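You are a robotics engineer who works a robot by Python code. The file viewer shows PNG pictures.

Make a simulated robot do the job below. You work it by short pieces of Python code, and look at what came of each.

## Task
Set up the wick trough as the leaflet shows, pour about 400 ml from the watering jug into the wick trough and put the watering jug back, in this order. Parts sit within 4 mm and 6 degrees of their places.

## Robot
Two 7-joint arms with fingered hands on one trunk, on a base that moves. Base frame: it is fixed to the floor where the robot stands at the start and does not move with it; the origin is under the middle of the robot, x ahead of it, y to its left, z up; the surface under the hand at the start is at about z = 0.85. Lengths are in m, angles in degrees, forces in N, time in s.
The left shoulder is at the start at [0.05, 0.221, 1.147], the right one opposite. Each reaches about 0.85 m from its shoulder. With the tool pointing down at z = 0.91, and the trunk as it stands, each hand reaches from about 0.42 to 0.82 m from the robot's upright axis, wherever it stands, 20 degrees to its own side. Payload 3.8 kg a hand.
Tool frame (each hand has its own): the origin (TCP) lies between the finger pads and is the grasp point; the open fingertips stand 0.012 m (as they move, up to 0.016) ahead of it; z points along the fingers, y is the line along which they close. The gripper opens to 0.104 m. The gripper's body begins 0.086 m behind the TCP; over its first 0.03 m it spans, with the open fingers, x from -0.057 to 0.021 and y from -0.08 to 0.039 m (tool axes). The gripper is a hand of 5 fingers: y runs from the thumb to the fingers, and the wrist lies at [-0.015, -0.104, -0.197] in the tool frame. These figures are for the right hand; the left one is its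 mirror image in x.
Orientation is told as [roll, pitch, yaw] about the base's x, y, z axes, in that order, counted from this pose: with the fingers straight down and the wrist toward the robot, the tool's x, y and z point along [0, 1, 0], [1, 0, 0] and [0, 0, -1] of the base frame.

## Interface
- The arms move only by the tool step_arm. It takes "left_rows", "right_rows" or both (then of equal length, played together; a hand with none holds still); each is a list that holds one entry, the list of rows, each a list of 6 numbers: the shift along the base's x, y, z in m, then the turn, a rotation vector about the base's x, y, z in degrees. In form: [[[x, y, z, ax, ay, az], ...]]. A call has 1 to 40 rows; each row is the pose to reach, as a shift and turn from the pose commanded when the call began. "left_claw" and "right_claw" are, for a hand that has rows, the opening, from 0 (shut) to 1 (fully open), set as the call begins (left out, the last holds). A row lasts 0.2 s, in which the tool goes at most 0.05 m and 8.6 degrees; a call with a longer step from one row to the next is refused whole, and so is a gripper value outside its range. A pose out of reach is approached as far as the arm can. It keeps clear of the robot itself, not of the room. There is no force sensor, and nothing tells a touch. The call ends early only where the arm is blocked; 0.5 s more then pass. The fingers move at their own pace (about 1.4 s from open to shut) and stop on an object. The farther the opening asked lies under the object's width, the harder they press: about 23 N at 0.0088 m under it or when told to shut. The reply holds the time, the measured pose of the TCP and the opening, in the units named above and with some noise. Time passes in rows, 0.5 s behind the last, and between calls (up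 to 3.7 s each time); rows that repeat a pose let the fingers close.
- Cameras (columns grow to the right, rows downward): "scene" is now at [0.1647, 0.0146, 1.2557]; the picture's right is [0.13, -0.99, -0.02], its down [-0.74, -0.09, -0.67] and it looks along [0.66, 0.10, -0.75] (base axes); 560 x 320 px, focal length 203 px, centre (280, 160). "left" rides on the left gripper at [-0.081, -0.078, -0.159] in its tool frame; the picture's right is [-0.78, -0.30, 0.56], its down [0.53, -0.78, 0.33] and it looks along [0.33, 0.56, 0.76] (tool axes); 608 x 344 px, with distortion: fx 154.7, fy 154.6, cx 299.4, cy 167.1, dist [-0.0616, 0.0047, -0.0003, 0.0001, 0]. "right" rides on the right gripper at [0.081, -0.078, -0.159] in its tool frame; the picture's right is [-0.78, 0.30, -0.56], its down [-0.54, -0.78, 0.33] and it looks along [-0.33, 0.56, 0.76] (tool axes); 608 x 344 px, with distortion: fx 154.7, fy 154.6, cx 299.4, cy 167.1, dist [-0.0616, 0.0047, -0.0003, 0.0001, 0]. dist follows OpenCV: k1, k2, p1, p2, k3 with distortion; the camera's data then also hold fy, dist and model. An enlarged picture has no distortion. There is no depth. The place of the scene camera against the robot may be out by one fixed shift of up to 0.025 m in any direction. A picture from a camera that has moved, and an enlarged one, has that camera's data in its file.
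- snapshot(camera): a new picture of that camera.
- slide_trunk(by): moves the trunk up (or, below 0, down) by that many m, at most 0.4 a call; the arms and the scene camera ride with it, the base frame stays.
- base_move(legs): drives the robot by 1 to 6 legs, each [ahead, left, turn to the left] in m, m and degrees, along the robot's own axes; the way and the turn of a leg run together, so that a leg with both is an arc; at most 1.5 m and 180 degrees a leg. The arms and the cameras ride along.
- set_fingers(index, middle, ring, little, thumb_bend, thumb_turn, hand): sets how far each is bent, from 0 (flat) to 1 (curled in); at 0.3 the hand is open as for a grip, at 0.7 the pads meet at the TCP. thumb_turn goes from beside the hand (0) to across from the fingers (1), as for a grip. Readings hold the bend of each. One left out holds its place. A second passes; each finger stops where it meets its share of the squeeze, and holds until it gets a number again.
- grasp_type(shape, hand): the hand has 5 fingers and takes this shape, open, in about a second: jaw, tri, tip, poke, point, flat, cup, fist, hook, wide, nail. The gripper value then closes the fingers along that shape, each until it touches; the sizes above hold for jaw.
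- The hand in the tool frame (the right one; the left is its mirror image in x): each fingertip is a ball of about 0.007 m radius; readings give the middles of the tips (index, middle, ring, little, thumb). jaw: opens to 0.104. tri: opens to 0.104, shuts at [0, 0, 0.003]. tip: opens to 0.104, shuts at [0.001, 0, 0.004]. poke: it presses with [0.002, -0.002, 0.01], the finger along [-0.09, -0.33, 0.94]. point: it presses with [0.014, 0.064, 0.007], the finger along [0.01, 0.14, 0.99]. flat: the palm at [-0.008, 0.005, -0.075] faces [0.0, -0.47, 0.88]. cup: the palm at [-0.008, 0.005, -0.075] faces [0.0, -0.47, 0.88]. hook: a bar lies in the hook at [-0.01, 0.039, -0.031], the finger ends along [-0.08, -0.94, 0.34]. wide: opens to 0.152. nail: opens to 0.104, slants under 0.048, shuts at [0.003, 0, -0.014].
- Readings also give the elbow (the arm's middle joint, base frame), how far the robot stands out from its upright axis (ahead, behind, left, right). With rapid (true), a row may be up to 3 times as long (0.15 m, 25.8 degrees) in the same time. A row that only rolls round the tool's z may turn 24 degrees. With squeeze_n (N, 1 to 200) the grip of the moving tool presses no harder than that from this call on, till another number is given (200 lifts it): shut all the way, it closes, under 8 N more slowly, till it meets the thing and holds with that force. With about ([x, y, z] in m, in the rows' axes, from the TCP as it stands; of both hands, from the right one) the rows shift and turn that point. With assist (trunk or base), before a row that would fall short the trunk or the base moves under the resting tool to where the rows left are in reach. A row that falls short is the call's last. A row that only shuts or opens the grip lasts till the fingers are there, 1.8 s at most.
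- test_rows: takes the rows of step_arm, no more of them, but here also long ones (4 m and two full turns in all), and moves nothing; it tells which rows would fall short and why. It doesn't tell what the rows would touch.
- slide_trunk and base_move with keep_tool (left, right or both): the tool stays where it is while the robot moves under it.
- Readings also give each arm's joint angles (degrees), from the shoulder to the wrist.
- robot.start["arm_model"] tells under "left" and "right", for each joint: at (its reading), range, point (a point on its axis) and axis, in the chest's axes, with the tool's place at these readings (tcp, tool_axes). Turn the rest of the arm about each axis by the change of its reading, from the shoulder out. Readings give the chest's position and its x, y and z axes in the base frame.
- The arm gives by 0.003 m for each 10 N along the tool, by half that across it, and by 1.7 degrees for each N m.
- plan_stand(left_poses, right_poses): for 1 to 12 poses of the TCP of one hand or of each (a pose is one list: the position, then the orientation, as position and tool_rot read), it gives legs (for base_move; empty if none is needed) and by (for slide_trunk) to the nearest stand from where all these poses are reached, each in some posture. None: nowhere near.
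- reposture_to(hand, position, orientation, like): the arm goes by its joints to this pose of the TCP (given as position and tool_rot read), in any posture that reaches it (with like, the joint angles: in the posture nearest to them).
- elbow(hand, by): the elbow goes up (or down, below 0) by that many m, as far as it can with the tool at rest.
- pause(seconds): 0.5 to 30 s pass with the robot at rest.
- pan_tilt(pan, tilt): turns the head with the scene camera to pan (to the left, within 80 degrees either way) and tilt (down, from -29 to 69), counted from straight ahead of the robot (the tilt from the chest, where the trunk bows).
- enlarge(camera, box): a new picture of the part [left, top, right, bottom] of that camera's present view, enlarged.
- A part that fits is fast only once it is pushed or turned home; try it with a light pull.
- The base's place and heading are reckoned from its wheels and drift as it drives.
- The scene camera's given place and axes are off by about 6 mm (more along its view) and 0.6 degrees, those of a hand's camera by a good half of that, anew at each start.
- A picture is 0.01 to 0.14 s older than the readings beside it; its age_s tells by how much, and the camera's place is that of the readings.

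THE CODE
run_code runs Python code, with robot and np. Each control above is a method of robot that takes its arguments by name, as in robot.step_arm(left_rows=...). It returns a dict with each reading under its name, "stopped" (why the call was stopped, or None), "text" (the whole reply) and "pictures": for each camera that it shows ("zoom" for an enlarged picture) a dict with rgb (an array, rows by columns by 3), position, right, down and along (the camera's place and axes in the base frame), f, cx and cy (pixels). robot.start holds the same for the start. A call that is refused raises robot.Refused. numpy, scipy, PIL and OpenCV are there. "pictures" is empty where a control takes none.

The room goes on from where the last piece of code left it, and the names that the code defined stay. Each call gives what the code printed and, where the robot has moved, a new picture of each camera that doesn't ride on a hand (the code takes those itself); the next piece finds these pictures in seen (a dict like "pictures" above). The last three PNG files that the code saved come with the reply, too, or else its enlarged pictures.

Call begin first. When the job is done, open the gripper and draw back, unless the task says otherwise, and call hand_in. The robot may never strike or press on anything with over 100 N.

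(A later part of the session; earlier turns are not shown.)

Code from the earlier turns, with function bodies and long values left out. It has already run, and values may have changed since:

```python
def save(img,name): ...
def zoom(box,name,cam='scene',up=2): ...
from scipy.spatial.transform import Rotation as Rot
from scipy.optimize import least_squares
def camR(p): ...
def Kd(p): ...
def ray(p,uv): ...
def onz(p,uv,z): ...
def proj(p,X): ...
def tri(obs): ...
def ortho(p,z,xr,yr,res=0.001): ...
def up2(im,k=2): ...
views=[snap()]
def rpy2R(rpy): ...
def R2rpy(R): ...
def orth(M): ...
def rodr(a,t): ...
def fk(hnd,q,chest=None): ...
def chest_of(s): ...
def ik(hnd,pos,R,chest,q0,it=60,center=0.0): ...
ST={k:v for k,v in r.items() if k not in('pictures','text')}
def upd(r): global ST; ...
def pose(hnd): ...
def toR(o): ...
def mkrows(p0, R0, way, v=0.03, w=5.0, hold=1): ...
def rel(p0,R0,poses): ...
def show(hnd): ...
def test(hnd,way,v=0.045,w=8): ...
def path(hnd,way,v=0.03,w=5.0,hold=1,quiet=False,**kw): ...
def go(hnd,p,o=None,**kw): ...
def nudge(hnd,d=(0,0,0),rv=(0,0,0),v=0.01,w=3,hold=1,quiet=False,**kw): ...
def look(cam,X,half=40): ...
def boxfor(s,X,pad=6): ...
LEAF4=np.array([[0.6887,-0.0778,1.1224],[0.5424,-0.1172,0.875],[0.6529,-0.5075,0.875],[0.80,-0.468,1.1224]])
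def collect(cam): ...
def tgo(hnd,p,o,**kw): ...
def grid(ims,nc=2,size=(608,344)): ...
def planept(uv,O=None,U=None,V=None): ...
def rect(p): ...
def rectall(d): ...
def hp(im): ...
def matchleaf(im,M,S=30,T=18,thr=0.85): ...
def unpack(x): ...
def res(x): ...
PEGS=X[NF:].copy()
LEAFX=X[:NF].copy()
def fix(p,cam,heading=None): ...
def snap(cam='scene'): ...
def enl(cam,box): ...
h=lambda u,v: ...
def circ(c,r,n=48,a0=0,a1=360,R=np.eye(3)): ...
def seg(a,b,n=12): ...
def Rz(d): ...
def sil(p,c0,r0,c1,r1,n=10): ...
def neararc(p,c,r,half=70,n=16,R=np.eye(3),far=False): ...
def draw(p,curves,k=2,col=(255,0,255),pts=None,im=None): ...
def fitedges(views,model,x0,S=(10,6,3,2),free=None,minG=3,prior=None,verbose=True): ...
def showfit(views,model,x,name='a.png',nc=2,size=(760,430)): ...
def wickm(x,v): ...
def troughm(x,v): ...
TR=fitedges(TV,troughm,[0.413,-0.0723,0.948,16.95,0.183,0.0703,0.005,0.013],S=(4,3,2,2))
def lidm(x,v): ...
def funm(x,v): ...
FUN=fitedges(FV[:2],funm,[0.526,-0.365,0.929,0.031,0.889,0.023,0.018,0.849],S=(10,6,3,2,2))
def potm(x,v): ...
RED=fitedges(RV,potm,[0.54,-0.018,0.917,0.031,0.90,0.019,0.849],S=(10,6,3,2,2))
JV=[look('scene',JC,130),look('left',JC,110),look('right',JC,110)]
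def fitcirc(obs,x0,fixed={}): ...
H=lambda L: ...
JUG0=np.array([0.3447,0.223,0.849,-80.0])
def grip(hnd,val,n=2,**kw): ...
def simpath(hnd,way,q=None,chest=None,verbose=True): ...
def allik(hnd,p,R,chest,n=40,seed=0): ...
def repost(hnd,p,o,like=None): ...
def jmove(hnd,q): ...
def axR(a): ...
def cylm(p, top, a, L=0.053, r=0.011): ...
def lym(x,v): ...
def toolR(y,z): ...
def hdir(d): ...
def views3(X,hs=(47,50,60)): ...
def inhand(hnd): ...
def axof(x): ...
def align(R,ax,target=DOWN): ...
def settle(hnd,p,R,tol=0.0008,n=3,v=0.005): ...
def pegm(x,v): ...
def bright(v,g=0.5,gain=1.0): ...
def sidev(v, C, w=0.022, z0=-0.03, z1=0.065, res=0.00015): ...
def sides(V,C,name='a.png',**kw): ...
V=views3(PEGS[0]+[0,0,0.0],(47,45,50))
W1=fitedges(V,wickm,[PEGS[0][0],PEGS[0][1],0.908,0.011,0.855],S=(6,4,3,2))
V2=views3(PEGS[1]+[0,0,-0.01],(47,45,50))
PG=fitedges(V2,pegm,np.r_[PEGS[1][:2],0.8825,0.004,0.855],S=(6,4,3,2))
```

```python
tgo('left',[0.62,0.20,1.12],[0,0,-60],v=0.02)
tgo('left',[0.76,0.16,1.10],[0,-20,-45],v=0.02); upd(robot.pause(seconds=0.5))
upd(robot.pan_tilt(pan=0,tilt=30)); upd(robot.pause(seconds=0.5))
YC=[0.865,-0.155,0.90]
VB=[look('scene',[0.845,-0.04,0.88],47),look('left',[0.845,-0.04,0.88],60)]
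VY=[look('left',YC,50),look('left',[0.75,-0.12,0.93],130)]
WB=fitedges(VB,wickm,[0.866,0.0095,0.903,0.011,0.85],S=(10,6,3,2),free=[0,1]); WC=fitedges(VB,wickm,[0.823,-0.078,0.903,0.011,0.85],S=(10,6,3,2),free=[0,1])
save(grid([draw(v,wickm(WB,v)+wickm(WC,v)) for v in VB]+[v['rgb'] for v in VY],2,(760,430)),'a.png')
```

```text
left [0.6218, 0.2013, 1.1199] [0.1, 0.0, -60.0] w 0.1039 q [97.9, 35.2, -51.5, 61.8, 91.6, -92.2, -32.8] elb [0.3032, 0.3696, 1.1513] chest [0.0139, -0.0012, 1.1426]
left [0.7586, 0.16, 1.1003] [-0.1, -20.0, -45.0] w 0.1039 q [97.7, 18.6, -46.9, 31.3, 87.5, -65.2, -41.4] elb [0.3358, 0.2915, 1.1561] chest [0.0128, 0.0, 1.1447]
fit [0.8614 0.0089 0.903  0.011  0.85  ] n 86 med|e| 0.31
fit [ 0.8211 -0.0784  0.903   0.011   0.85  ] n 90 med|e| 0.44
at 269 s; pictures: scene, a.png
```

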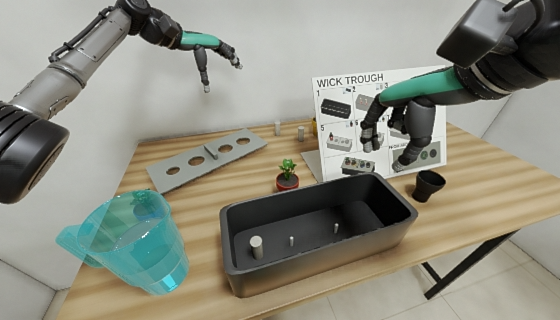

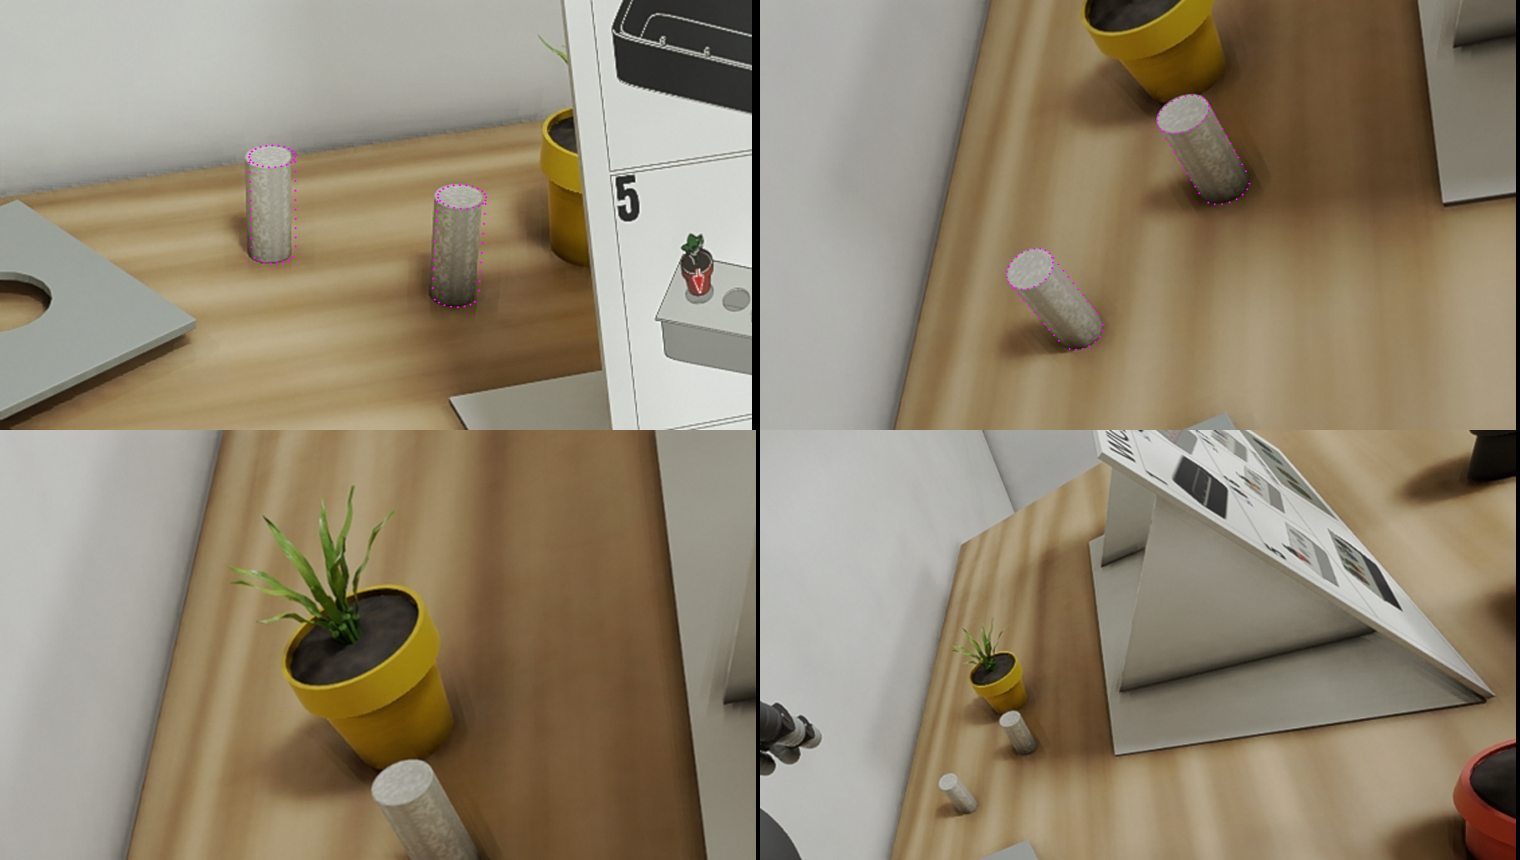

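```python
def potm(x,v):
    cx,cy,zt=x[:3]; rt=0.0302
    return [circ([cx,cy,zt],rt,40),circ([cx,cy,zt],rt-0.0022,40),neararc(v,[cx,cy,zt-0.016],rt,60)]
y0=onz(VY[0],(360/1.243,(637-430)/1.243),0.913); print(y0)
YEL=fitedges(VY[:1],potm,y0,S=(8,5,3,2),free=[0,1])
bl=look('left',[0.457,0.291,0.9],50)
BLU=fitedges([JV[5],JV[2],JV[1]],potm,[0.458,0.29,0.913],S=(6,4,3,2),free=[0,1])
save(grid([draw(VY[0],potm(YEL,VY[0]))]+[draw(v,potm(BLU,v)) for v in (JV[5],JV[2],JV[1])],2,(760,430)),'a.png')
print('stand corners',onz(VY[1],(356/1.243,(753-430)/1.243),0.853),onz(VY[1],(330/1.243,(545-430)/1.243),0.853))
# ---- clearance model
NA=15.85; Nn=hdir(NA); Tt=hdir(NA+90)
def sdbox(P,c,R,hs):
    d=np.abs((P-c)@R)-hs; return np.linalg.norm(np.maximum(d,0),axis=1)+np.minimum(d.max(1),0)
def sdcyl(P,c,r,z0,z1):
    d=np.c_[np.hypot(P[:,0]-c[0],P[:,1]-c[1])-r,np.abs(P[:,2]-(z0+z1)/2)-(z1-z0)/2]; return np.linalg.norm(np.maximum(d,0),axis=1)+np.minimum(d.max(1),0)
TL=np.array([0.691,-0.079,1.119]); BLc=np.array([0.552,-0.123,0.85]); lu=-Tt; lv=(TL-BLc); lv-=lu*(lv@lu); LH=np.linalg.norm(lv); lv/=LH
ENV={'table':lambda P:sdbox(P,Nn*0.5975+Tt*(-0.322)+[0,0,0.825],Rz(NA),[0.3195,0.62,0.025]),
'wall':lambda P:0.93-P@Nn,
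'shelf':lambda P:sdbox(P,Nn*0.81+Tt*(-0.31)+[0,0,1.6],Rz(NA),[0.13,0.47,0.09]),
'bracket':lambda P:sdbox(P,Nn*0.87+Tt*(0.0)+[0,0,1.45],Rz(NA),[0.08,0.015,0.11]),
'leaf':lambda P:sdbox(P,BLc+lu*0.21+lv*LH/2,np.stack([lu,lv,np.cross(lu,lv)],1),[0.21,LH/2,0.004]),
'stand':lambda P:np.maximum(sdbox(P,BLc+lu*0.21+Nn*0.075+[0,0,0.11],Rz(NA),[0.08,0.16,0.11]),-((P-BLc)@np.cross(lu,lv))*np.sign(np.cross(lu,lv)@Nn)),
'trough':lambda P:sdbox(P,[TR[0],TR[1],0.9],Rz(TR[3]),[0.0703,0.184,0.049]),
'jug':lambda P:np.minimum(sdcyl(P,JUG0[:2]+0.005*hdir(-80)[:2],0.06,0.85,1.03),sdbox(P,[0.332,0.295,0.96],Rz(10),[0.012,0.022,0.055])),
'red':lambda P:sdcyl(P,RED,0.033,0.85,0.975),'blue':lambda P:sdcyl(P,BLU,0.035,0.85,0.975),'yel':lambda P:sdcyl(P,YEL,0.036,0.85,0.975),
'funnel':lambda P:sdcyl(P,FUN,0.031,0.85,0.927),'wB':lambda P:sdcyl(P,WB,0.011,0.85,0.903),'wC':lambda P:sdcyl(P,WC,0.011,0.85,0.903)}
HS=np.array([[-.015,-.104,-.197,.052],[-.015,-.075,-.168,.045],[-.015,-.05,-.143,.043],[-.015,-.025,-.118,.036],[-.033,0,-.095,.024],[0,0,-.095,.022],[-.035,.025,-.075,.02],[.003,.025,-.075,.02],[0,-.045,-.08,.02],[.086,-.085,-.168,.03],[.045,-.08,-.168,.016]])
def handsph(hnd,w=0.04,shape='tri'):
    y=w/2+0.008; ym=0.03+y*0.5
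    S=[[0,-y,.003,.008],[0,-y*0.8-.016,-.018,.012],[0,-.037-y*.35,-.05,.014]]
    xs=[.009,-.009] if shape=='tri' else [.006,-.011,-.028,-.043]
    for x in xs:
        dz=-0.015 if x<-0.04 else 0
        S+=[[x,y,.004+dz,.008],[x,y*.85+.014,-.012+dz,.01],[x,ym+.003,-.035+dz,.011],[x,.036+y*.1,-.058,.011]]
    if shape=='tri': S+=[[-.026,.01,-.045,.016],[-.04,.008,-.05,.016]]
    S=np.vstack([HS,S])
    if hnd=='left': S=S*[-1,1,1,1]
    return S
def armsph(hnd,q,chest,w=0.04,shape='tri'):
    p,R,P,A=fk(hnd,q,chest); S=handsph(hnd,w,shape); out=[np.c_[p+S[:,:3]@R.T,S[:,3]]]
    out.append(np.c_[seg(P[1],P[3],7),[.07,.06,.055,.04,.04,.05,.062]]); out.append(np.c_[seg(P[3],P[5],10)[1:-1],[.05,.04,.036,.036,.036,.036,.036,.04]])
    return np.vstack(out)
def clear(S,skip=()):
    d={k:(f(S[:,:3])-S[:,3]) for k,f in ENV.items() if k not in skip}
    k=min(d,key=lambda k:d[k].min()); return d[k].min(),k,int(d[k].argmin())
CH0=(np.array([0.013,0.001,1.147]),rodr([0,1,0],np.radians(8.5)))
def chest_at(x,y,hd,ch=CH0): return (np.array([x,y,0])+Rz(hd)@ch[0],Rz(hd)@ch[1])
def basemargin(x,y,hd):
    pts=np.array([[0.15,0.125,0],[0.15,-0.125,0],[0.08,0.15,0],[-0.25,0.15,0],[-0.25,-0.15,0]])@Rz(hd).T+[x,y,0]; return 0.278-(pts@Nn).max()
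QL=[90,35,-55,70,85,-85,0]
for relh in (-25,-40,-55):
  for t in (-0.25,-0.33,-0.41):
    hd=NA+relh; n=basemargin(0,0,hd)-0.03; b=Nn*n+Tt*t; ch=chest_at(b[0],b[1],hd); s='base %.3f %.3f %.0f: '%(b[0],b[1],hd)
    for nm,X,sk,w,shp in [('B',[*WB[:2],0.895],('wB',),0.04,'tri'),('C',[*WC[:2],0.895],('wC',),0.04,'tri'),('Y',[*YEL[:2],0.908],('yel','wC','wB'),0.08,'jaw')]:
        best=(-9,)
        for yaw in range(-105,1,15):
            q,e=ik('left',np.array(X),rpy2R([0,0,yaw]),ch,QL,50)
            if e<1e-3 and q[3]>12:
                cl=clear(armsph('left',q,ch,w,shp),sk+('table',))
                if cl[0]>best[0]: best=(round(cl[0],3),cl[1],yaw,int(q[3]))
        s+=nm+str(best)+' '
    print(s)
```

```text
[ 0.8589 -0.1509  0.913 ]
fit [ 0.8635 -0.1526  0.913 ] n 75 med|e| 0.63
fit [0.4592 0.2933 0.913 ] n 214 med|e| 0.63
stand corners [ 0.7333 -0.0717  0.853 ] [ 0.8432 -0.4658  0.853 ]
base 0.125 -0.224 -9: B(np.float64(0.036), 'wall', -45, 43) C(np.float64(-0.008), 'yel', -60, 57) Y(np.float64(0.003), 'stand', -60, 29) 
base 0.147 -0.301 -9: B(np.float64(0.039), 'wall', -60, 16) C(np.float64(-0.006), 'yel', -90, 28) Y(np.float64(0.003), 'leaf', -75, 23) 
base 0.169 -0.378 -9: B(np.float64(0.04), 'wall', 0, 71) C(np.float64(-0.006), 'yel', -90, 30) Y(np.float64(0.003), 'stand', -60, 53) 
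base 0.119 -0.226 -24: B(np.float64(0.039), 'wall', -60, 50) C(np.float64(-0.006), 'yel', -90, 51) Y(np.float64(0.027), 'stand', -75, 45) 
base 0.141 -0.303 -24: B(np.float64(0.04), 'wall', 0, 83) C(np.float64(-0.006), 'yel', -90, 54) Y(np.float64(0.027), 'stand', -75, 55) 
base 0.163 -0.380 -24: B(np.float64(0.04), 'wall', 0, 81) C(np.float64(-0.006), 'yel', -90, 52) Y(np.float64(0.017), 'leaf', -75, 58) 
base 0.126 -0.224 -39: B(np.float64(0.04), 'wall', 0, 94) C(np.float64(-0.006), 'yel', -90, 69) Y(np.float64(0.046), 'wall', -90, 56) 
base 0.147 -0.301 -39: B(np.float64(0.04), 'wall', 0, 93) C(np.float64(-0.006), 'yel', -90, 69) Y(np.float64(0.037), 'leaf', -90, 61) 
base 0.169 -0.378 -39: B(np.float64(0.04), 'wall', 0, 88) C(np.float64(-0.006), 'yel', -90, 64) Y(np.float64(0.02), 'leaf', -75, 71)
at 269 s; pictures: a.png
```

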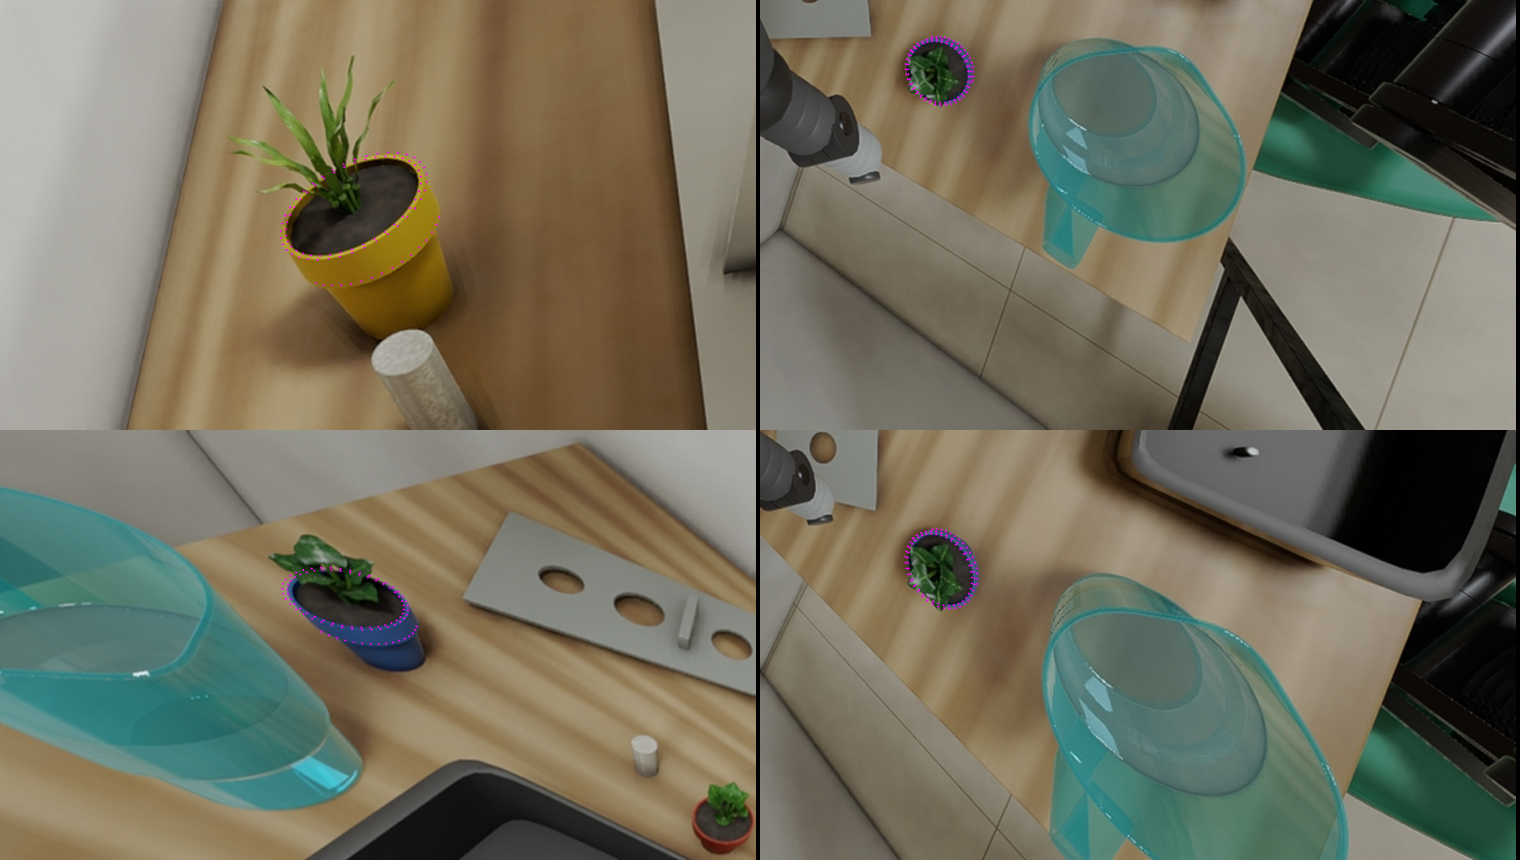

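```python
v2=fix(views[2],'scene',0); print('side table corner',onz(v2,h(722,255),0.85),onz(v2,h(748,345),0.85))
upd(robot.grasp_type(shape='tri',hand='left')); grip('left',0.42,3)
tgo('left',[0.60,0.25,1.18],[0,-10,-30],v=0.025)
tgo('left',[0.38,0.33,1.22],[0,-5,-15],v=0.025)
tgo('right',[0.36,-0.25,1.17],[0,-5,15],v=0.025)
def basepose(): return np.array(ST['robot x, y, heading'],float)
def drive(x,y,hd,turn_first=True):
    b=basepose(); legs=[]
    dh=hd-b[2]
    if turn_first:
        d=Rz(-hd)@[x-b[0],y-b[1],0]
        if abs(dh)>0.5: legs.append([0,0,float(dh)])
        else: d=Rz(-b[2])@[x-b[0],y-b[1],0]
        if np.linalg.norm(d)>0.002: legs.append([float(d[0]),float(d[1]),0])
    else:
        d=Rz(-b[2])@[x-b[0],y-b[1],0]
        if np.linalg.norm(d)>0.002: legs.append([float(d[0]),float(d[1]),0])
        if abs(dh)>0.5: legs.append([0,0,float(dh)])
    r=upd(robot.base_move(legs=legs)); print('base',ST['robot x, y, heading'],'margin %.3f'%basemargin(*basepose())); return r
print(ST['stands out'])
r=drive(0.06,-0.243,-24,turn_first=False); show('left'); show('right')
upd(robot.pan_tilt(pan=45,tilt=45))
```

```text
side table corner [ 0.271  -1.6747  0.85  ] [ 0.0924 -1.024   0.85  ]
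left w 0.0443 bend [0.53, 0.53, 0.95, 0.96, 0.53, 1.0] tips [[-0.0099, 0.0288, 0.0039], [0.0087, 0.0297, 0.0026], [0.025, -0.0071, -0.0546], [0.0353, -0.0083, -0.0619], [0.0, -0.0296, 0.0028]]
left [0.5985, 0.2497, 1.1819] [-0.2, -10.3, -29.6] w 0.0447 q [98.4, 52.3, -50.6, 84.8, 84.7, -81.5, 1.0] elb [0.2509, 0.4396, 1.1525] chest [0.0145, 0.0, 1.1417]
left [0.3796, 0.331, 1.219] [0.1, -5.1, -15.3] w 0.0447 q [100.1, 86.1, -38.3, 116.9, 102.1, -96.6, 19.9] elb [0.091, 0.5104, 1.1624] chest [0.0144, 0.0, 1.1422]
right [0.3597, -0.251, 1.1705] [-0.1, -4.9, 15.1] w 0.0353 q [82.9, 82.2, -22.9, 132.8, 99.3, -94.9, 36.4] elb [0.1082, -0.5082, 1.1507] chest [0.0144, 0.0, 1.1422]
[0.445, 0.316, 0.578, 0.581]
base [0.0604, -0.2496, -25.3] margin 0.093
left [0.5468, -0.109, 1.2183] [0.1, -5.0, -40.6] w 0.0447 q [100.3, 85.6, -38.3, 116.6, 101.9, -97.1, 19.9] elb [0.3633, 0.1753, 1.1637] chest [0.0745, -0.253, 1.1428]
right [0.2798, -0.626, 1.1715] [0.0, -5.0, -10.3] w 0.0353 q [82.7, 82.6, -22.8, 132.9, 99.5, -94.4, 36.3] elb [-0.0586, -0.753, 1.1457] chest [0.0745, -0.253, 1.1428]
at 283 s; pictures: scene
```

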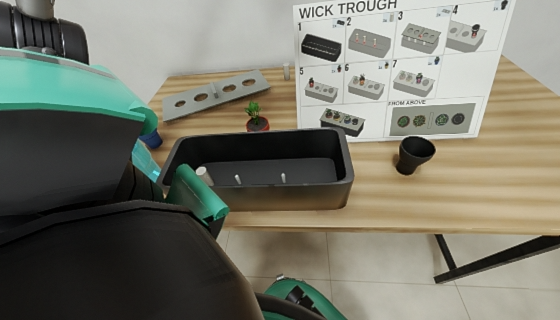

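```python
DR=np.zeros(3); RAW=dict(ST)
def r2w(p): return Rz(DR[2])@np.array(p,float)+[DR[0],DR[1],0]
def w2r(p): return Rz(-DR[2])@(np.array(p,float)-[DR[0],DR[1],0])
def refresh():
    global ST
    S=dict(RAW)
    for hnd in('left','right'):
        S[hnd+'_position']=r2w(RAW[hnd+'_position']).round(4).tolist(); S[hnd+'_elbow']=r2w(RAW[hnd+'_elbow']).round(3).tolist()
        o=list(RAW[hnd+'_tool_rot']); o[2]=round(float(o[2]+DR[2]),2); S[hnd+'_tool_rot']=o
    S['chest position']=r2w(RAW['chest position']).round(4).tolist(); S['chest axes']=(np.array(RAW['chest axes'])@Rz(DR[2]).T).tolist()
    b=RAW['robot x, y, heading']; w=r2w([b[0],b[1],0]); S['robot x, y, heading']=[round(float(w[0]),4),round(float(w[1]),4),round(float(b[2]+DR[2]),2)]
    ST=S
def upd(r):
    global RAW
    if 'left_position' in r: RAW={k:v for k,v in r.items() if k not in('pictures','text')}; refresh()
    if r.get('stopped'): print('STOPPED:',r['stopped'])
    return r
def rel(p0,R0,poses): 
    M=Rz(-DR[2]); return [[float(x) for x in np.r_[M@(p-p0),M@np.degrees(Rot.from_matrix(R@R0.T).as_rotvec())]] for p,R in poses]
def nudge(hnd,d=(0,0,0),rv=(0,0,0),v=0.01,w=3,hold=1,quiet=False,**kw):
    M=Rz(-DR[2]); d=M@np.array(d,float); rv=M@np.array(rv,float); n=int(max(1,np.ceil(max(np.linalg.norm(d)/v,np.linalg.norm(rv)/w)-1e-6)))
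    rows=[[float(x) for x in np.r_[d,rv]*(i+1)/n] for i in range(n)]; rows+=[rows[-1]]*hold
    r=upd(robot.step_arm(**{hnd+'_rows':[rows]},**kw))
    if not quiet: show(hnd)
    return r
def repost(hnd,p,o,like=None):
    o=R2rpy(Rz(-DR[2])@toR(o)); kw={} if like is None else dict(like=[float(x) for x in like])
    try:
        r=upd(robot.reposture_to(hand=hnd,position=[float(x) for x in w2r(p)],orientation=[float(x) for x in o],**kw)); show(hnd); return True
    except robot.Refused as e:
        print('REFUSED',e); return False
def movecam(q,D):
    q=dict(q); M=Rz(D[2]); q['position']=M@q['position']+[D[0],D[1],0]
    for k in('right','down','along'): q[k]=M@q[k]
    return q
_fix0=fix
def fixw(p,cam): return movecam(_fix0(p,cam,RAW['robot x, y, heading'][2]),DR)
def snap(cam='scene'):
    p=fixw(robot.snapshot(camera=cam)['pictures'][cam],cam); p['ST']=ST; return p
def enl(cam,box):
    z=fixw(robot.enlarge(camera=cam,box=[int(round(b)) for b in box])['pictures']['zoom'],cam); z['ST']=ST; return z
def applyD(D):
    global DR
    t=Rz(D[2])@[DR[0],DR[1],0]; DR=np.array([t[0]+D[0],t[1]+D[1],DR[2]+D[2]]); refresh()
def localize(cams=('scene',),S=(20,10,5,3,2),lidon=False,name='loc.png'):
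    # drift from the leaflet's features, then polished together with the trough's rim
    obs=[]; TVs=[]
    for cam in cams:
        s=snap(cam); A,B,C,D=LEAF4; d=dict(z=[])
        for (a0,a1) in [(0,0.5),(0.5,1)]:
            b=boxfor(s,[A+(D-A)*a0,A+(D-A)*a1,B+(C-B)*a0,B+(C-B)*a1],6)
            if b: d['z'].append(enl(cam,b))
        if d['z']:
            m=matchleaf(*rectall(d),S=55,thr=0.85); p=d['z'][0]
            for j,uv in m.items():
                v=planept(uv)[0]-p['position']; obs.append((p['position'],v/np.linalg.norm(v),LEAFX[j]))
        for c_ in(0.1,-0.1): TVs.append(look(cam,TR[:3]+hdir(TR[3]+90)*c_,80))
    o=np.array([a[0] for a in obs]); v=np.array([a[1] for a in obs]); X=np.array([a[2] for a in obs])
    def rs(D):
        M=Rz(D[2]); d=X-(o@M.T+[D[0],D[1],0]); d/=np.linalg.norm(d,axis=1)[:,None]; return ((d-v@M.T)/0.001).ravel()
    D=least_squares(rs,[0,0,0],loss='cauchy',f_scale=3,x_scale=[.001,.001,.1]).x; print('leaf n',len(obs),'D',D,'med',np.median(np.abs(rs(D))).round(2))
    if not lidon:
        def m(x,vv):
            M=Rz(-x[2]); return [(c_-[x[0],x[1],0])@M.T for c_ in troughm(TR,vv)]
        D=fitedges(TVs,m,D,S=(6,3,2),prior=lambda x:rs(x)*0.5)
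        showfit(TVs,m,D,name,2,(608,344))
    applyD(D); print('DR',DR,'base',ST['robot x, y, heading'],'margin %.3f'%basemargin(*basepose()))
upd(robot.pause(seconds=0.5)); localize()
tgo('left',[0.50,0.08,1.15],[0,15,-70],v=0.02)
a=snap('left'); save(up2(a['rgb']),'b.png')
```

```text
leaf n 83 D [ 0.0016 -0.0038 -0.0413] med 0.14
fit [ 0.0017 -0.0061  0.1228] n 416 med|e| 0.27
DR [ 0.0017 -0.0061  0.1228] base [0.0626, -0.2557, -25.08] margin 0.092
left [0.5002, 0.0784, 1.1496] [-0.1, 14.9, -69.88] w 0.0447 q [89.7, 112.4, -43.8, 105.2, 122.1, -108.6, -37.9] elb [0.247, 0.214, 1.169] chest [0.0765, -0.2593, 1.1428]
at 287 s; pictures: scene, loc.png, b.png
```

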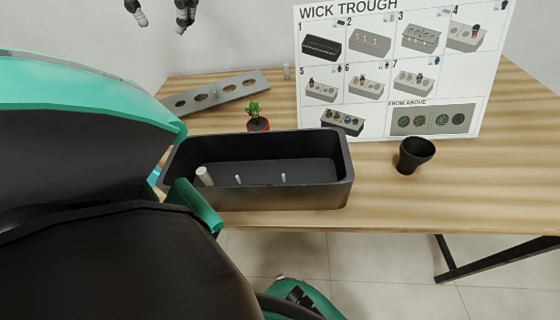

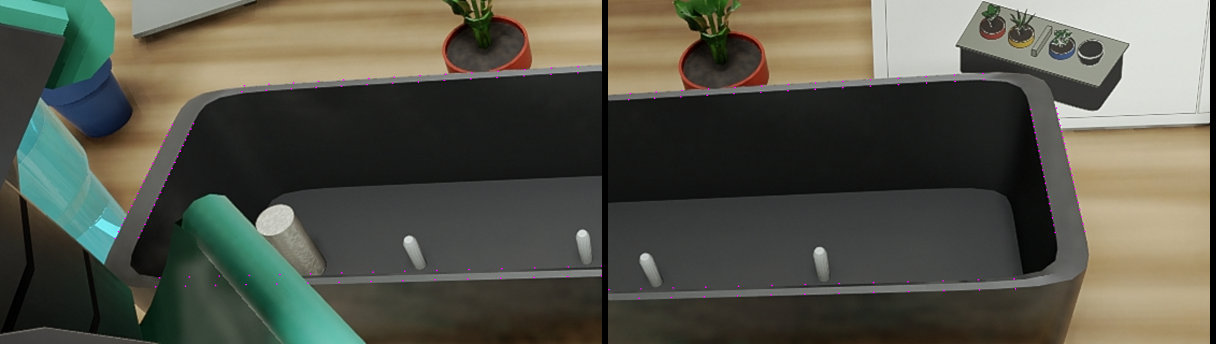

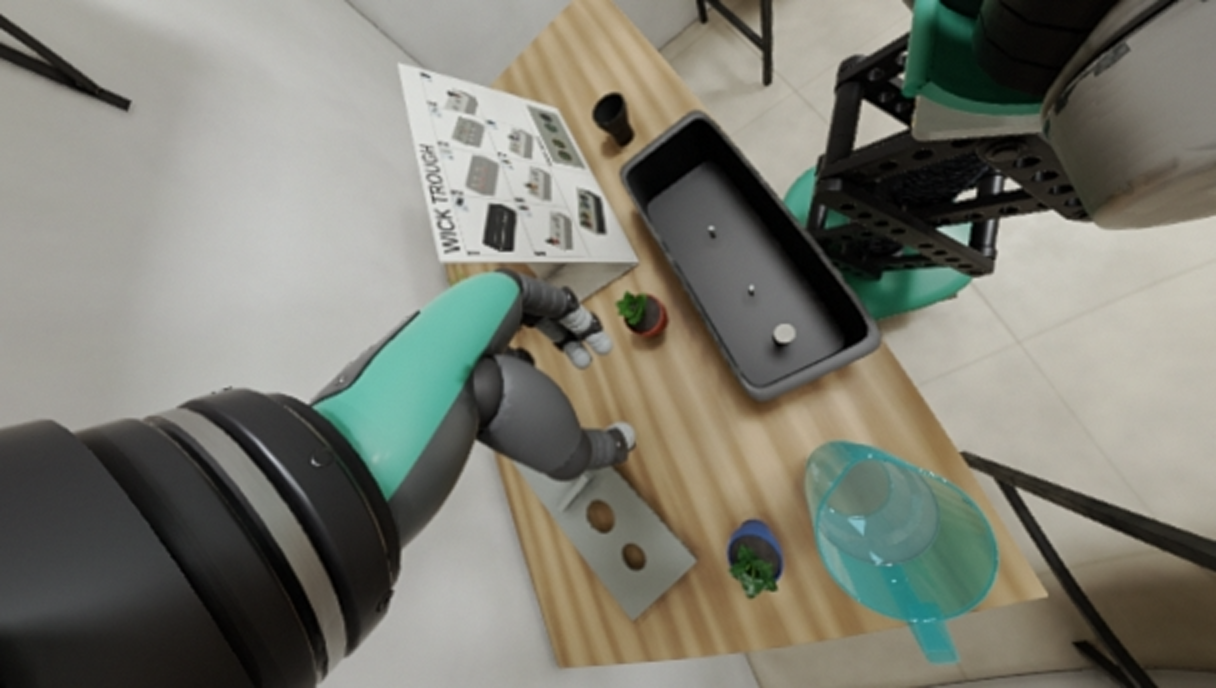

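```python
b=basepose()
def best_grasp(ch,X,sk,w,shp,yaws,tilts=(0,)):
    out=[]
    for yaw in yaws:
      for tl in tilts:
        R=rpy2R([0,-tl,yaw]); q,e=ik('left',np.array(X),R,ch,QL,50)
        if e<1e-3 and q[3]>12:
            cl=clear(armsph('left',q,ch,w,shp),sk+('table',)); out.append((round(float(cl[0]),3),cl[1],cl[2],yaw,tl,int(q[3])))
    return sorted(out,reverse=True)[:3]
for adv in (0,0.025,0.045):
    bb=b[:2]+Nn[:2]*adv; ch=chest_at(bb[0],bb[1],b[2]); print('adv',adv)
    print('  B',best_grasp(ch,[*WB[:2],0.895],('wB',),0.036,'tri',range(-105,1,15)))
    print('  C',best_grasp(ch,[*WC[:2],0.895],('wC','wB'),0.036,'tri',range(-120,-29,15)))
    print('  C tilt',best_grasp(ch,[*WC[:2],0.895],('wC','wB'),0.036,'tri',range(-120,-29,15),(10,)))
    print('  C noY',best_grasp(ch,[*WC[:2],0.895],('wC','wB','yel'),0.036,'tri',range(-120,-29,15)))
    print('  Y',best_grasp(ch,[*YEL[:2],0.908],('yel','wB'),0.075,'jaw',range(-120,-29,10)))
```

```text
adv 0
  B [(0.041, 'wall', 20, 0, 0, 61), (0.04, 'wall', 6, -15, 0, 55), (0.037, 'wall', 6, -30, 0, 44)]
  C [(-0.007, 'yel', 16, -60, 0, 49), (-0.008, 'yel', 20, -75, 0, 29), (-0.008, 'yel', 16, -45, 0, 62)]
  C tilt [(0.0, 'yel', 16, -60, 10, 54), (-0.002, 'yel', 20, -75, 10, 29), (-0.002, 'yel', 16, -45, 10, 68)]
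  C noY [(0.051, 'leaf', 9, -75, 0, 29), (0.022, 'leaf', 9, -60, 0, 49), (0.0, 'leaf', 9, -45, 0, 62)]
  Y [(-0.002, 'leaf', 41, -60, 0, 18), (-0.006, 'stand', 9, -50, 0, 38), (-0.011, 'stand', 9, -40, 0, 48)]
adv 0.025
  B [(0.039, 'wall', 6, -60, 0, 18), (0.037, 'jug', 30, 0, 0, 71), (0.036, 'wall', 6, -30, 0, 58)]
  C [(-0.006, 'yel', 6, -90, 0, 26), (-0.007, 'yel', 16, -60, 0, 61), (-0.008, 'yel', 20, -75, 0, 48)]
  C tilt [(0.0, 'yel', 16, -60, 10, 65), (-0.002, 'yel', 20, -75, 10, 48), (-0.002, 'yel', 16, -45, 10, 77)]
  C noY [(0.061, 'red', 30, -90, 0, 26), (0.051, 'leaf', 9, -75, 0, 48), (0.022, 'leaf', 9, -60, 0, 61)]
  Y [(0.012, 'leaf', 41, -70, 0, 29), (0.003, 'stand', 9, -60, 0, 43), (-0.006, 'stand', 9, -50, 0, 53)]
adv 0.045
  B [(0.039, 'wall', 6, -60, 0, 40), (0.036, 'wall', 6, -30, 0, 66), (0.036, 'wall', 6, -45, 0, 56)]
  C [(-0.006, 'yel', 6, -90, 0, 43), (-0.007, 'yel', 16, -60, 0, 69), (-0.008, 'yel', 20, -75, 0, 58)]
  C tilt [(0.001, 'yel', 20, -90, 10, 37), (0.0, 'yel', 16, -60, 10, 72), (-0.002, 'yel', 20, -75, 10, 58)]
  C noY [(0.053, 'red', 30, -90, 0, 43), (0.051, 'leaf', 9, -75, 0, 58), (0.043, 'wall', 0, -105, 0, 13)]
  Y [(0.02, 'leaf', 41, -80, 0, 30), (0.017, 'stand', 9, -70, 0, 44), (0.003, 'stand', 9, -60, 0, 54)]
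at 287 s; pictures: none, as the robot has not moved
```

```python
def simpath(hnd,way,q=None,chest=None,skip=('table',),w=None,shape=None,verbose=True):
    q=np.array(ST[hnd+'_joint angles']) if q is None else np.array(q,float); chest=chest or chest_of(ST)
    w=ST[hnd+'_width'] if w is None else w; shape=shape or ('tri' if ST[hnd+'_shape']=='tri' else 'jaw')
    p0,R0,_,_=fk(hnd,q,chest); allc=9
    for wp in way:
        worst=0; cl=(9,)
        for p,R in mkrows(p0,R0,[wp],0.02,5,0):
            q,e=ik(hnd,p,R,chest,q,30); worst=max(worst,e); c_=clear(armsph(hnd,q,chest,w,shape),skip)
            if c_[0]<cl[0]: cl=c_
        p0,R0=p,R; P=fk(hnd,q,chest)[2]; allc=min(allc,cl[0])
        if verbose: print(np.round(wp[0],3),np.round(R2rpy(R)),'err %.4f'%worst,'q',q.round(0),'elb',P[3].round(2),'clear %.3f %s %d'%cl)
    return allc
def clr(hnd,skip=('table',)):
    c_=clear(armsph(hnd,ST[hnd+'_joint angles'],chest_of(ST),ST[hnd+'_width'],'tri' if ST[hnd+'_shape']=='tri' else 'jaw'),skip); print('clear now %.3f %s %d'%c_)
def run(hnd,way,skip=('table',),minc=0.012,v=0.015,w=4,**kw):
    t=test(hnd,way)['text']; c_=simpath(hnd,way,skip=skip)
    if not t.startswith('every') or c_<minc: print('NOT RUN:',t.split('\n')[0],c_); return False
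    for wp in way:
        if not go(hnd,*wp,v=v,w=w,**kw): return False
    clr(hnd,skip); return True
grip('left',0.42,2)
oB=[0,0,-28]
ok=run('left',[([0.65,0.12,1.12],[0,0,-50]),([0.82,0.05,1.02],oB),([WB[0],WB[1],0.97],oB)])
if ok:
    upd(robot.pause(seconds=0.5))
    V=[look('scene',[*WB[:2],0.9],47),look('left',[*WB[:2],0.89],50)]
    WB=fitedges(V[1:],wickm,WB,S=(10,6,3,2),free=[0,1]); showfit(V,wickm,WB)
```

```text
left w 0.0447 bend [0.53, 0.53, 0.95, 0.96, 0.53, 1.0] tips [[-0.0099, 0.0288, 0.0039], [0.0087, 0.0297, 0.0026], [0.025, -0.0071, -0.0546], [0.0353, -0.0083, -0.0619], [0.0, -0.0296, 0.0028]]
[0.65 0.12 1.12] [  0.   0. -50.] err 0.0001 q [ 86. 101. -49.  80. 113. -91. -39.] elb [0.3  0.2  1.16] clear 0.071 jug 30
[0.82 0.05 1.02] [  0.   0. -28.] err 0.0002 q [ 84.  74. -53.  60.  87. -72. -20.] elb [0.42 0.13 1.13] clear 0.045 jug 30
[0.861 0.009 0.97 ] [  0.   0. -28.] err 0.0001 q [ 84.  63. -55.  49.  84. -67. -22.] elb [0.45 0.08 1.11] clear 0.037 wall 6
left [0.6511, 0.1212, 1.1207] [-0.1, 0.4, -49.98] w 0.0447 q [81.6, 101.4, -45.8, 79.6, 113.7, -90.2, -39.6] elb [0.303, 0.2, 1.17] chest [0.0773, -0.2587, 1.1433]
left [0.819, 0.0476, 1.0201] [0.1, -0.3, -28.28] w 0.0447 q [79.1, 73.4, -46.8, 61.3, 85.4, -73.2, -20.1] elb [0.419, 0.129, 1.125] chest [0.0775, -0.2588, 1.1433]
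left [0.8622, 0.0103, 0.9704] [-0.1, -0.3, -27.88] w 0.0447 q [80.1, 61.9, -48.3, 49.3, 80.1, -68.0, -22.3] elb [0.451, 0.081, 1.104] chest [0.0774, -0.2588, 1.1433]
clear now 0.036 wall 6
fit [0.8625 0.0066 0.903  0.011  0.85  ] n 29 med|e| 0.64
at 297 s; pictures: scene, a.png
```

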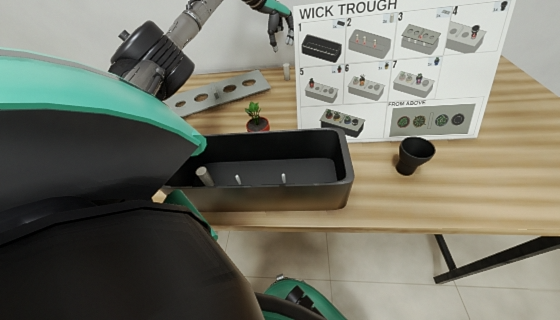

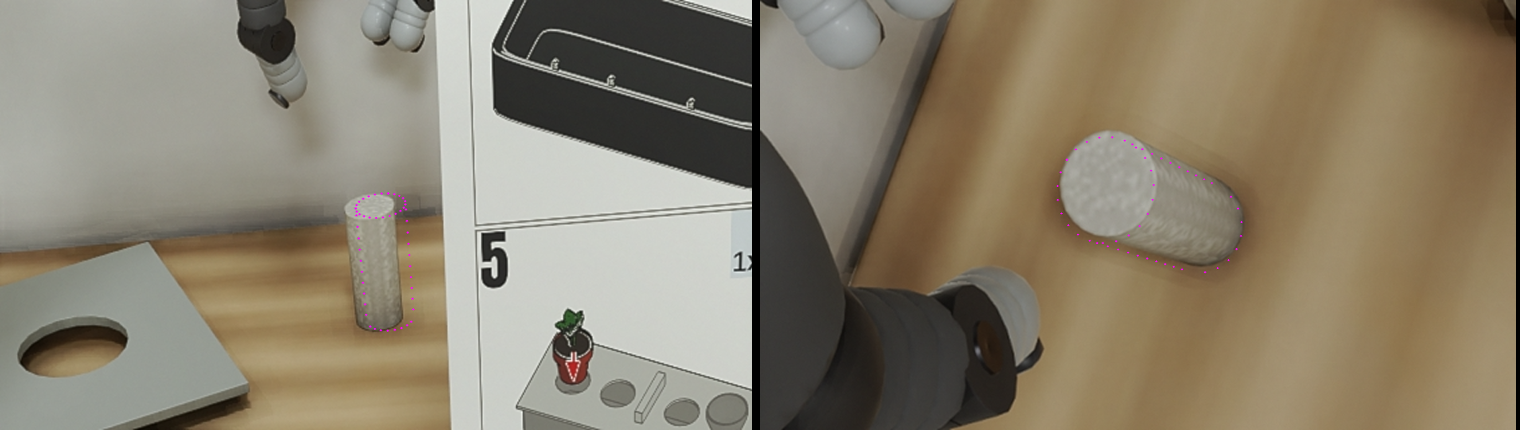

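```python
def tipsm(hnd,v,idx=(0,1,4),r=0.0072):
    S=v['ST']; p=np.array(S[hnd+'_position']); R=rpy2R(S[hnd+'_tool_rot']); out=[]
    for i in idx:
        c_=p+R@np.array(S[hnd+'_fingertips'][i]); out.append(circ(c_,r,24,R=axR(c_-v['position'])))
    return out
go('left',[WB[0],WB[1]+0.001,0.925],oB,v=0.006); upd(robot.pause(seconds=0.5))
V2=[look('scene',[*WB[:2],0.9],47),look('left',[*WB[:2],0.90],60)]
w1=fitedges(V[1:],wickm,WB,S=(10,6,3,2),free=[0,1],minG=1)
w2=fitedges(V2[1:],wickm,WB,S=(10,6,3,2),free=[0,1],minG=1)
w3=fitedges([V[1],V2[1]],wickm,w2,S=(6,3,2),free=[0,1,2,4],minG=1)
w4=fitedges([V2[0],V2[1]],wickm,w2,S=(10,6,3,2),free=[0,1,2,4],minG=1)
save(np.vstack([draw(v,wickm(w2,v)+tipsm('left',v))[:640,:1120] for v in V2]),'a.png')
```

```text
left [0.8618, 0.0075, 0.925] [0.4, 0.2, -27.78] w 0.0447 q [74.4, 61.5, -47.9, 49.7, 81.1, -63.2, -22.7] elb [0.449, 0.08, 1.091] chest [0.0773, -0.2588, 1.1433]
fit [0.8627 0.0052 0.903  0.011  0.85  ] n 47 med|e| 0.5
fit [0.8641 0.0042 0.903  0.011  0.85  ] n 49 med|e| 0.5
fit [0.8647 0.0045 0.9019 0.011  0.8498] n 74 med|e| 0.41
fit [0.8651 0.0046 0.9013 0.011  0.8489] n 86 med|e| 0.52
at 300 s; pictures: scene, a.png
```

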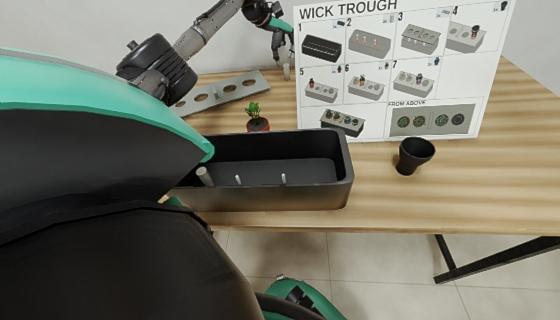

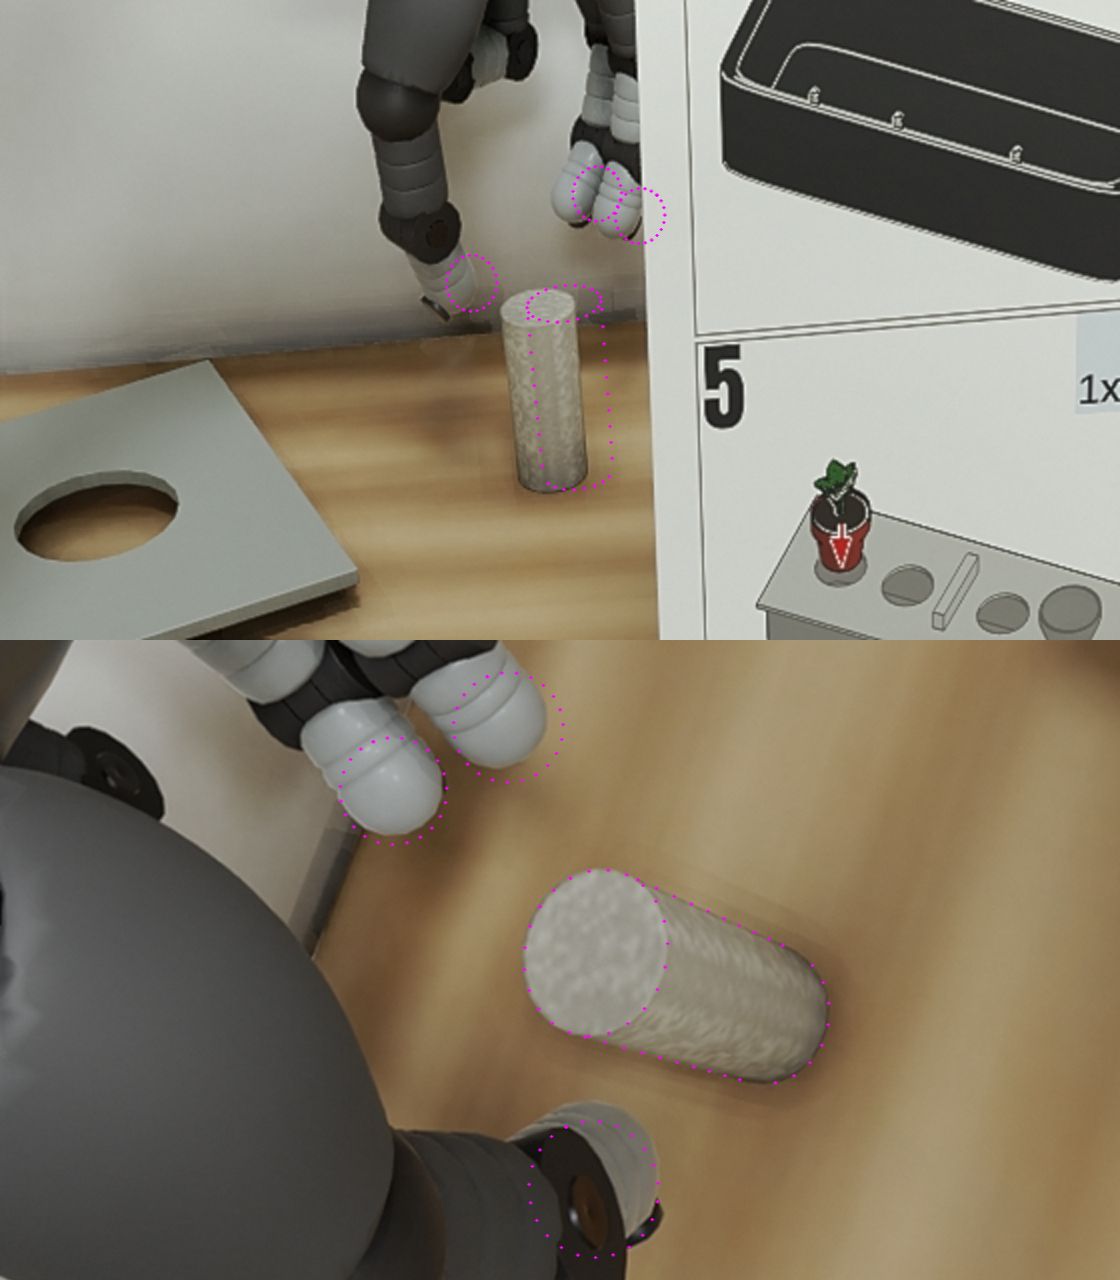

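```python
def fixw(p,cam): return movecam(_fix0(p,cam,0.0),DR)
DR=np.zeros(3); refresh(); localize()
V2=[look('scene',[*WB[:2],0.9],47),look('left',[*WB[:2],0.90],60)]
WB=fitedges(V2,wickm,[0.8625,0.0105,0.9025,0.011,0.85],S=(10,6,3,2),free=[0,1,2,4],minG=1)
save(np.vstack([draw(v,wickm(WB,v)+tipsm('left',v))[:640,:1120] for v in V2]),'a.png'); show('left')
```

```text
leaf n 84 D [-0.0006  0.0016 -0.0311] med 0.14
fit [-0.0003 -0.0002  0.0908] n 387 med|e| 0.31
DR [-0.0003 -0.0002  0.0908] base [0.0605, -0.2498, -25.11] margin 0.093
fit [0.8625 0.0098 0.9024 0.011  0.8502] n 82 med|e| 0.59
left [0.8602, 0.013, 0.9246] [0.4, 0.2, -27.81] w 0.0447 q [74.4, 61.5, -47.9, 49.5, 81.1, -63.1, -22.7] elb [0.447, 0.086, 1.091] chest [0.0753, -0.253, 1.1433]
at 300 s; pictures: loc.png, a.png
```

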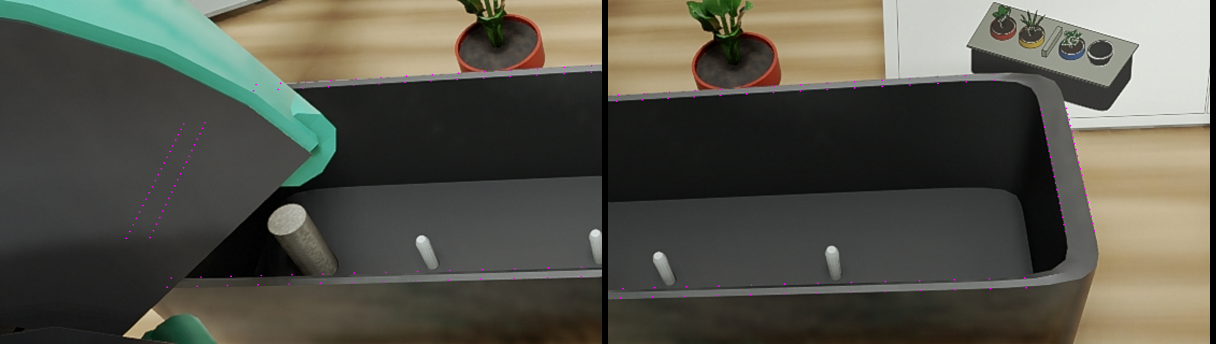

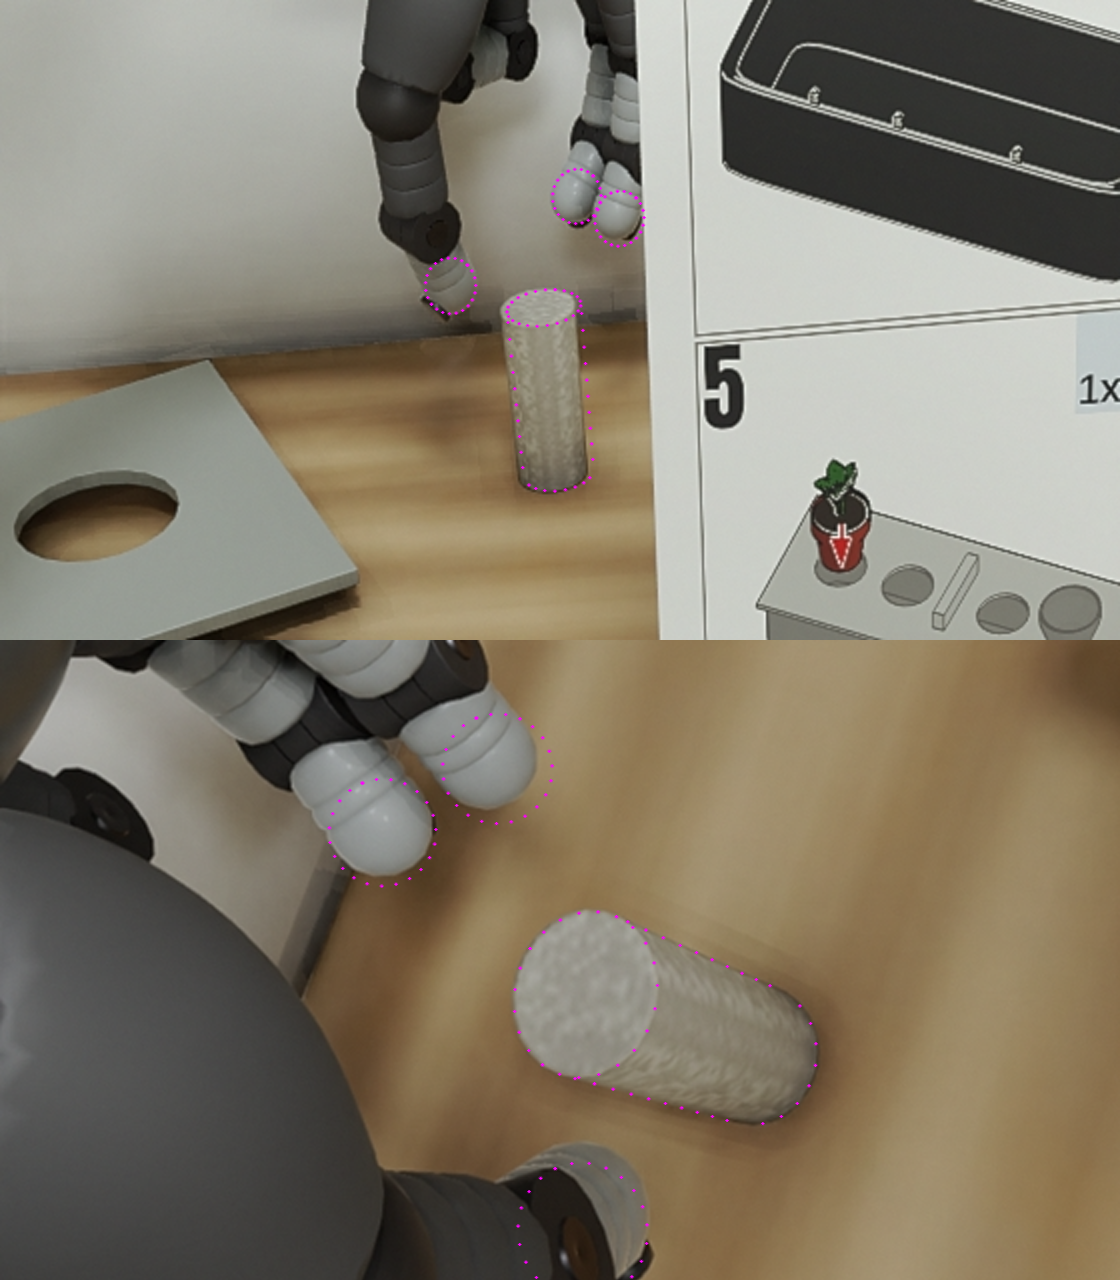

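```python
tp=np.array([0.8614,0.0106,0.8945])
go('left',tp,oB,v=0.005); settle('left',tp,oB)
z0=look('left',[*WB[:2],0.89],60)
grip('left',0.0,8,squeeze_n=7); grip('left',0.0,3,squeeze_n=15)
z1=look('left',[*WB[:2],0.89],60)
nudge('left',[0,0,0.05],v=0.006); upd(robot.pause(seconds=0.5))
p,R=pose('left'); V=[look('scene',p-[0,0,0.015],47),look('left',p-[0,0,0.015],60)]
IH=fitedges(V,inhand('left'),[0,0.001,-0.009,0,0],S=(8,5,3,2),minG=1.5)
save(grid([z0['rgb'],z1['rgb']]+[draw(v,inhand('left')(IH,v)) for v in V],2,(700,400)),'a.png')
```

```text
left [0.8611, 0.0108, 0.8947] [-0.2, 0.1, -28.11] w 0.0447 q [72.6, 60.9, -50.6, 47.8, 84.6, -59.3, -24.6] elb [0.446, 0.086, 1.083] chest [0.0752, -0.253, 1.1435]
left [0.8611, 0.0108, 0.8947] [-0.2, 0.1, -28.11] w 0.0447 q [72.6, 60.9, -50.6, 47.8, 84.6, -59.3, -24.6] elb [0.446, 0.086, 1.083] chest [0.0752, -0.253, 1.1435]
left w 0.0157 bend [0.64, 0.64, 1.0, 1.0, 0.64, 1.0] tips [[-0.0071, 0.0149, 0.0043], [0.0091, 0.0147, 0.0037], [0.0254, -0.0064, -0.0638], [0.0365, -0.0064, -0.0688], [0.0003, -0.0153, 0.0024]]
left w 0.0153 bend [0.64, 0.65, 1.0, 1.0, 0.64, 1.0] tips [[-0.0084, 0.0149, 0.0041], [0.009, 0.0142, 0.0028], [0.0248, -0.0039, -0.0644], [0.037, -0.0051, -0.0701], [-0.001, -0.0142, 0.0036]]
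left [0.8607, 0.0097, 0.9451] [-0.2, 0.1, -28.11] w 0.0152 q [78.0, 61.4, -49.7, 48.7, 81.8, -65.1, -22.8] elb [0.45, 0.085, 1.097] chest [0.0752, -0.253, 1.1435]
fit [-0.0012  0.0018 -0.0084  2.0468  0.3124] n 105 med|e| 0.54
at 309 s; pictures: scene, a.png
```

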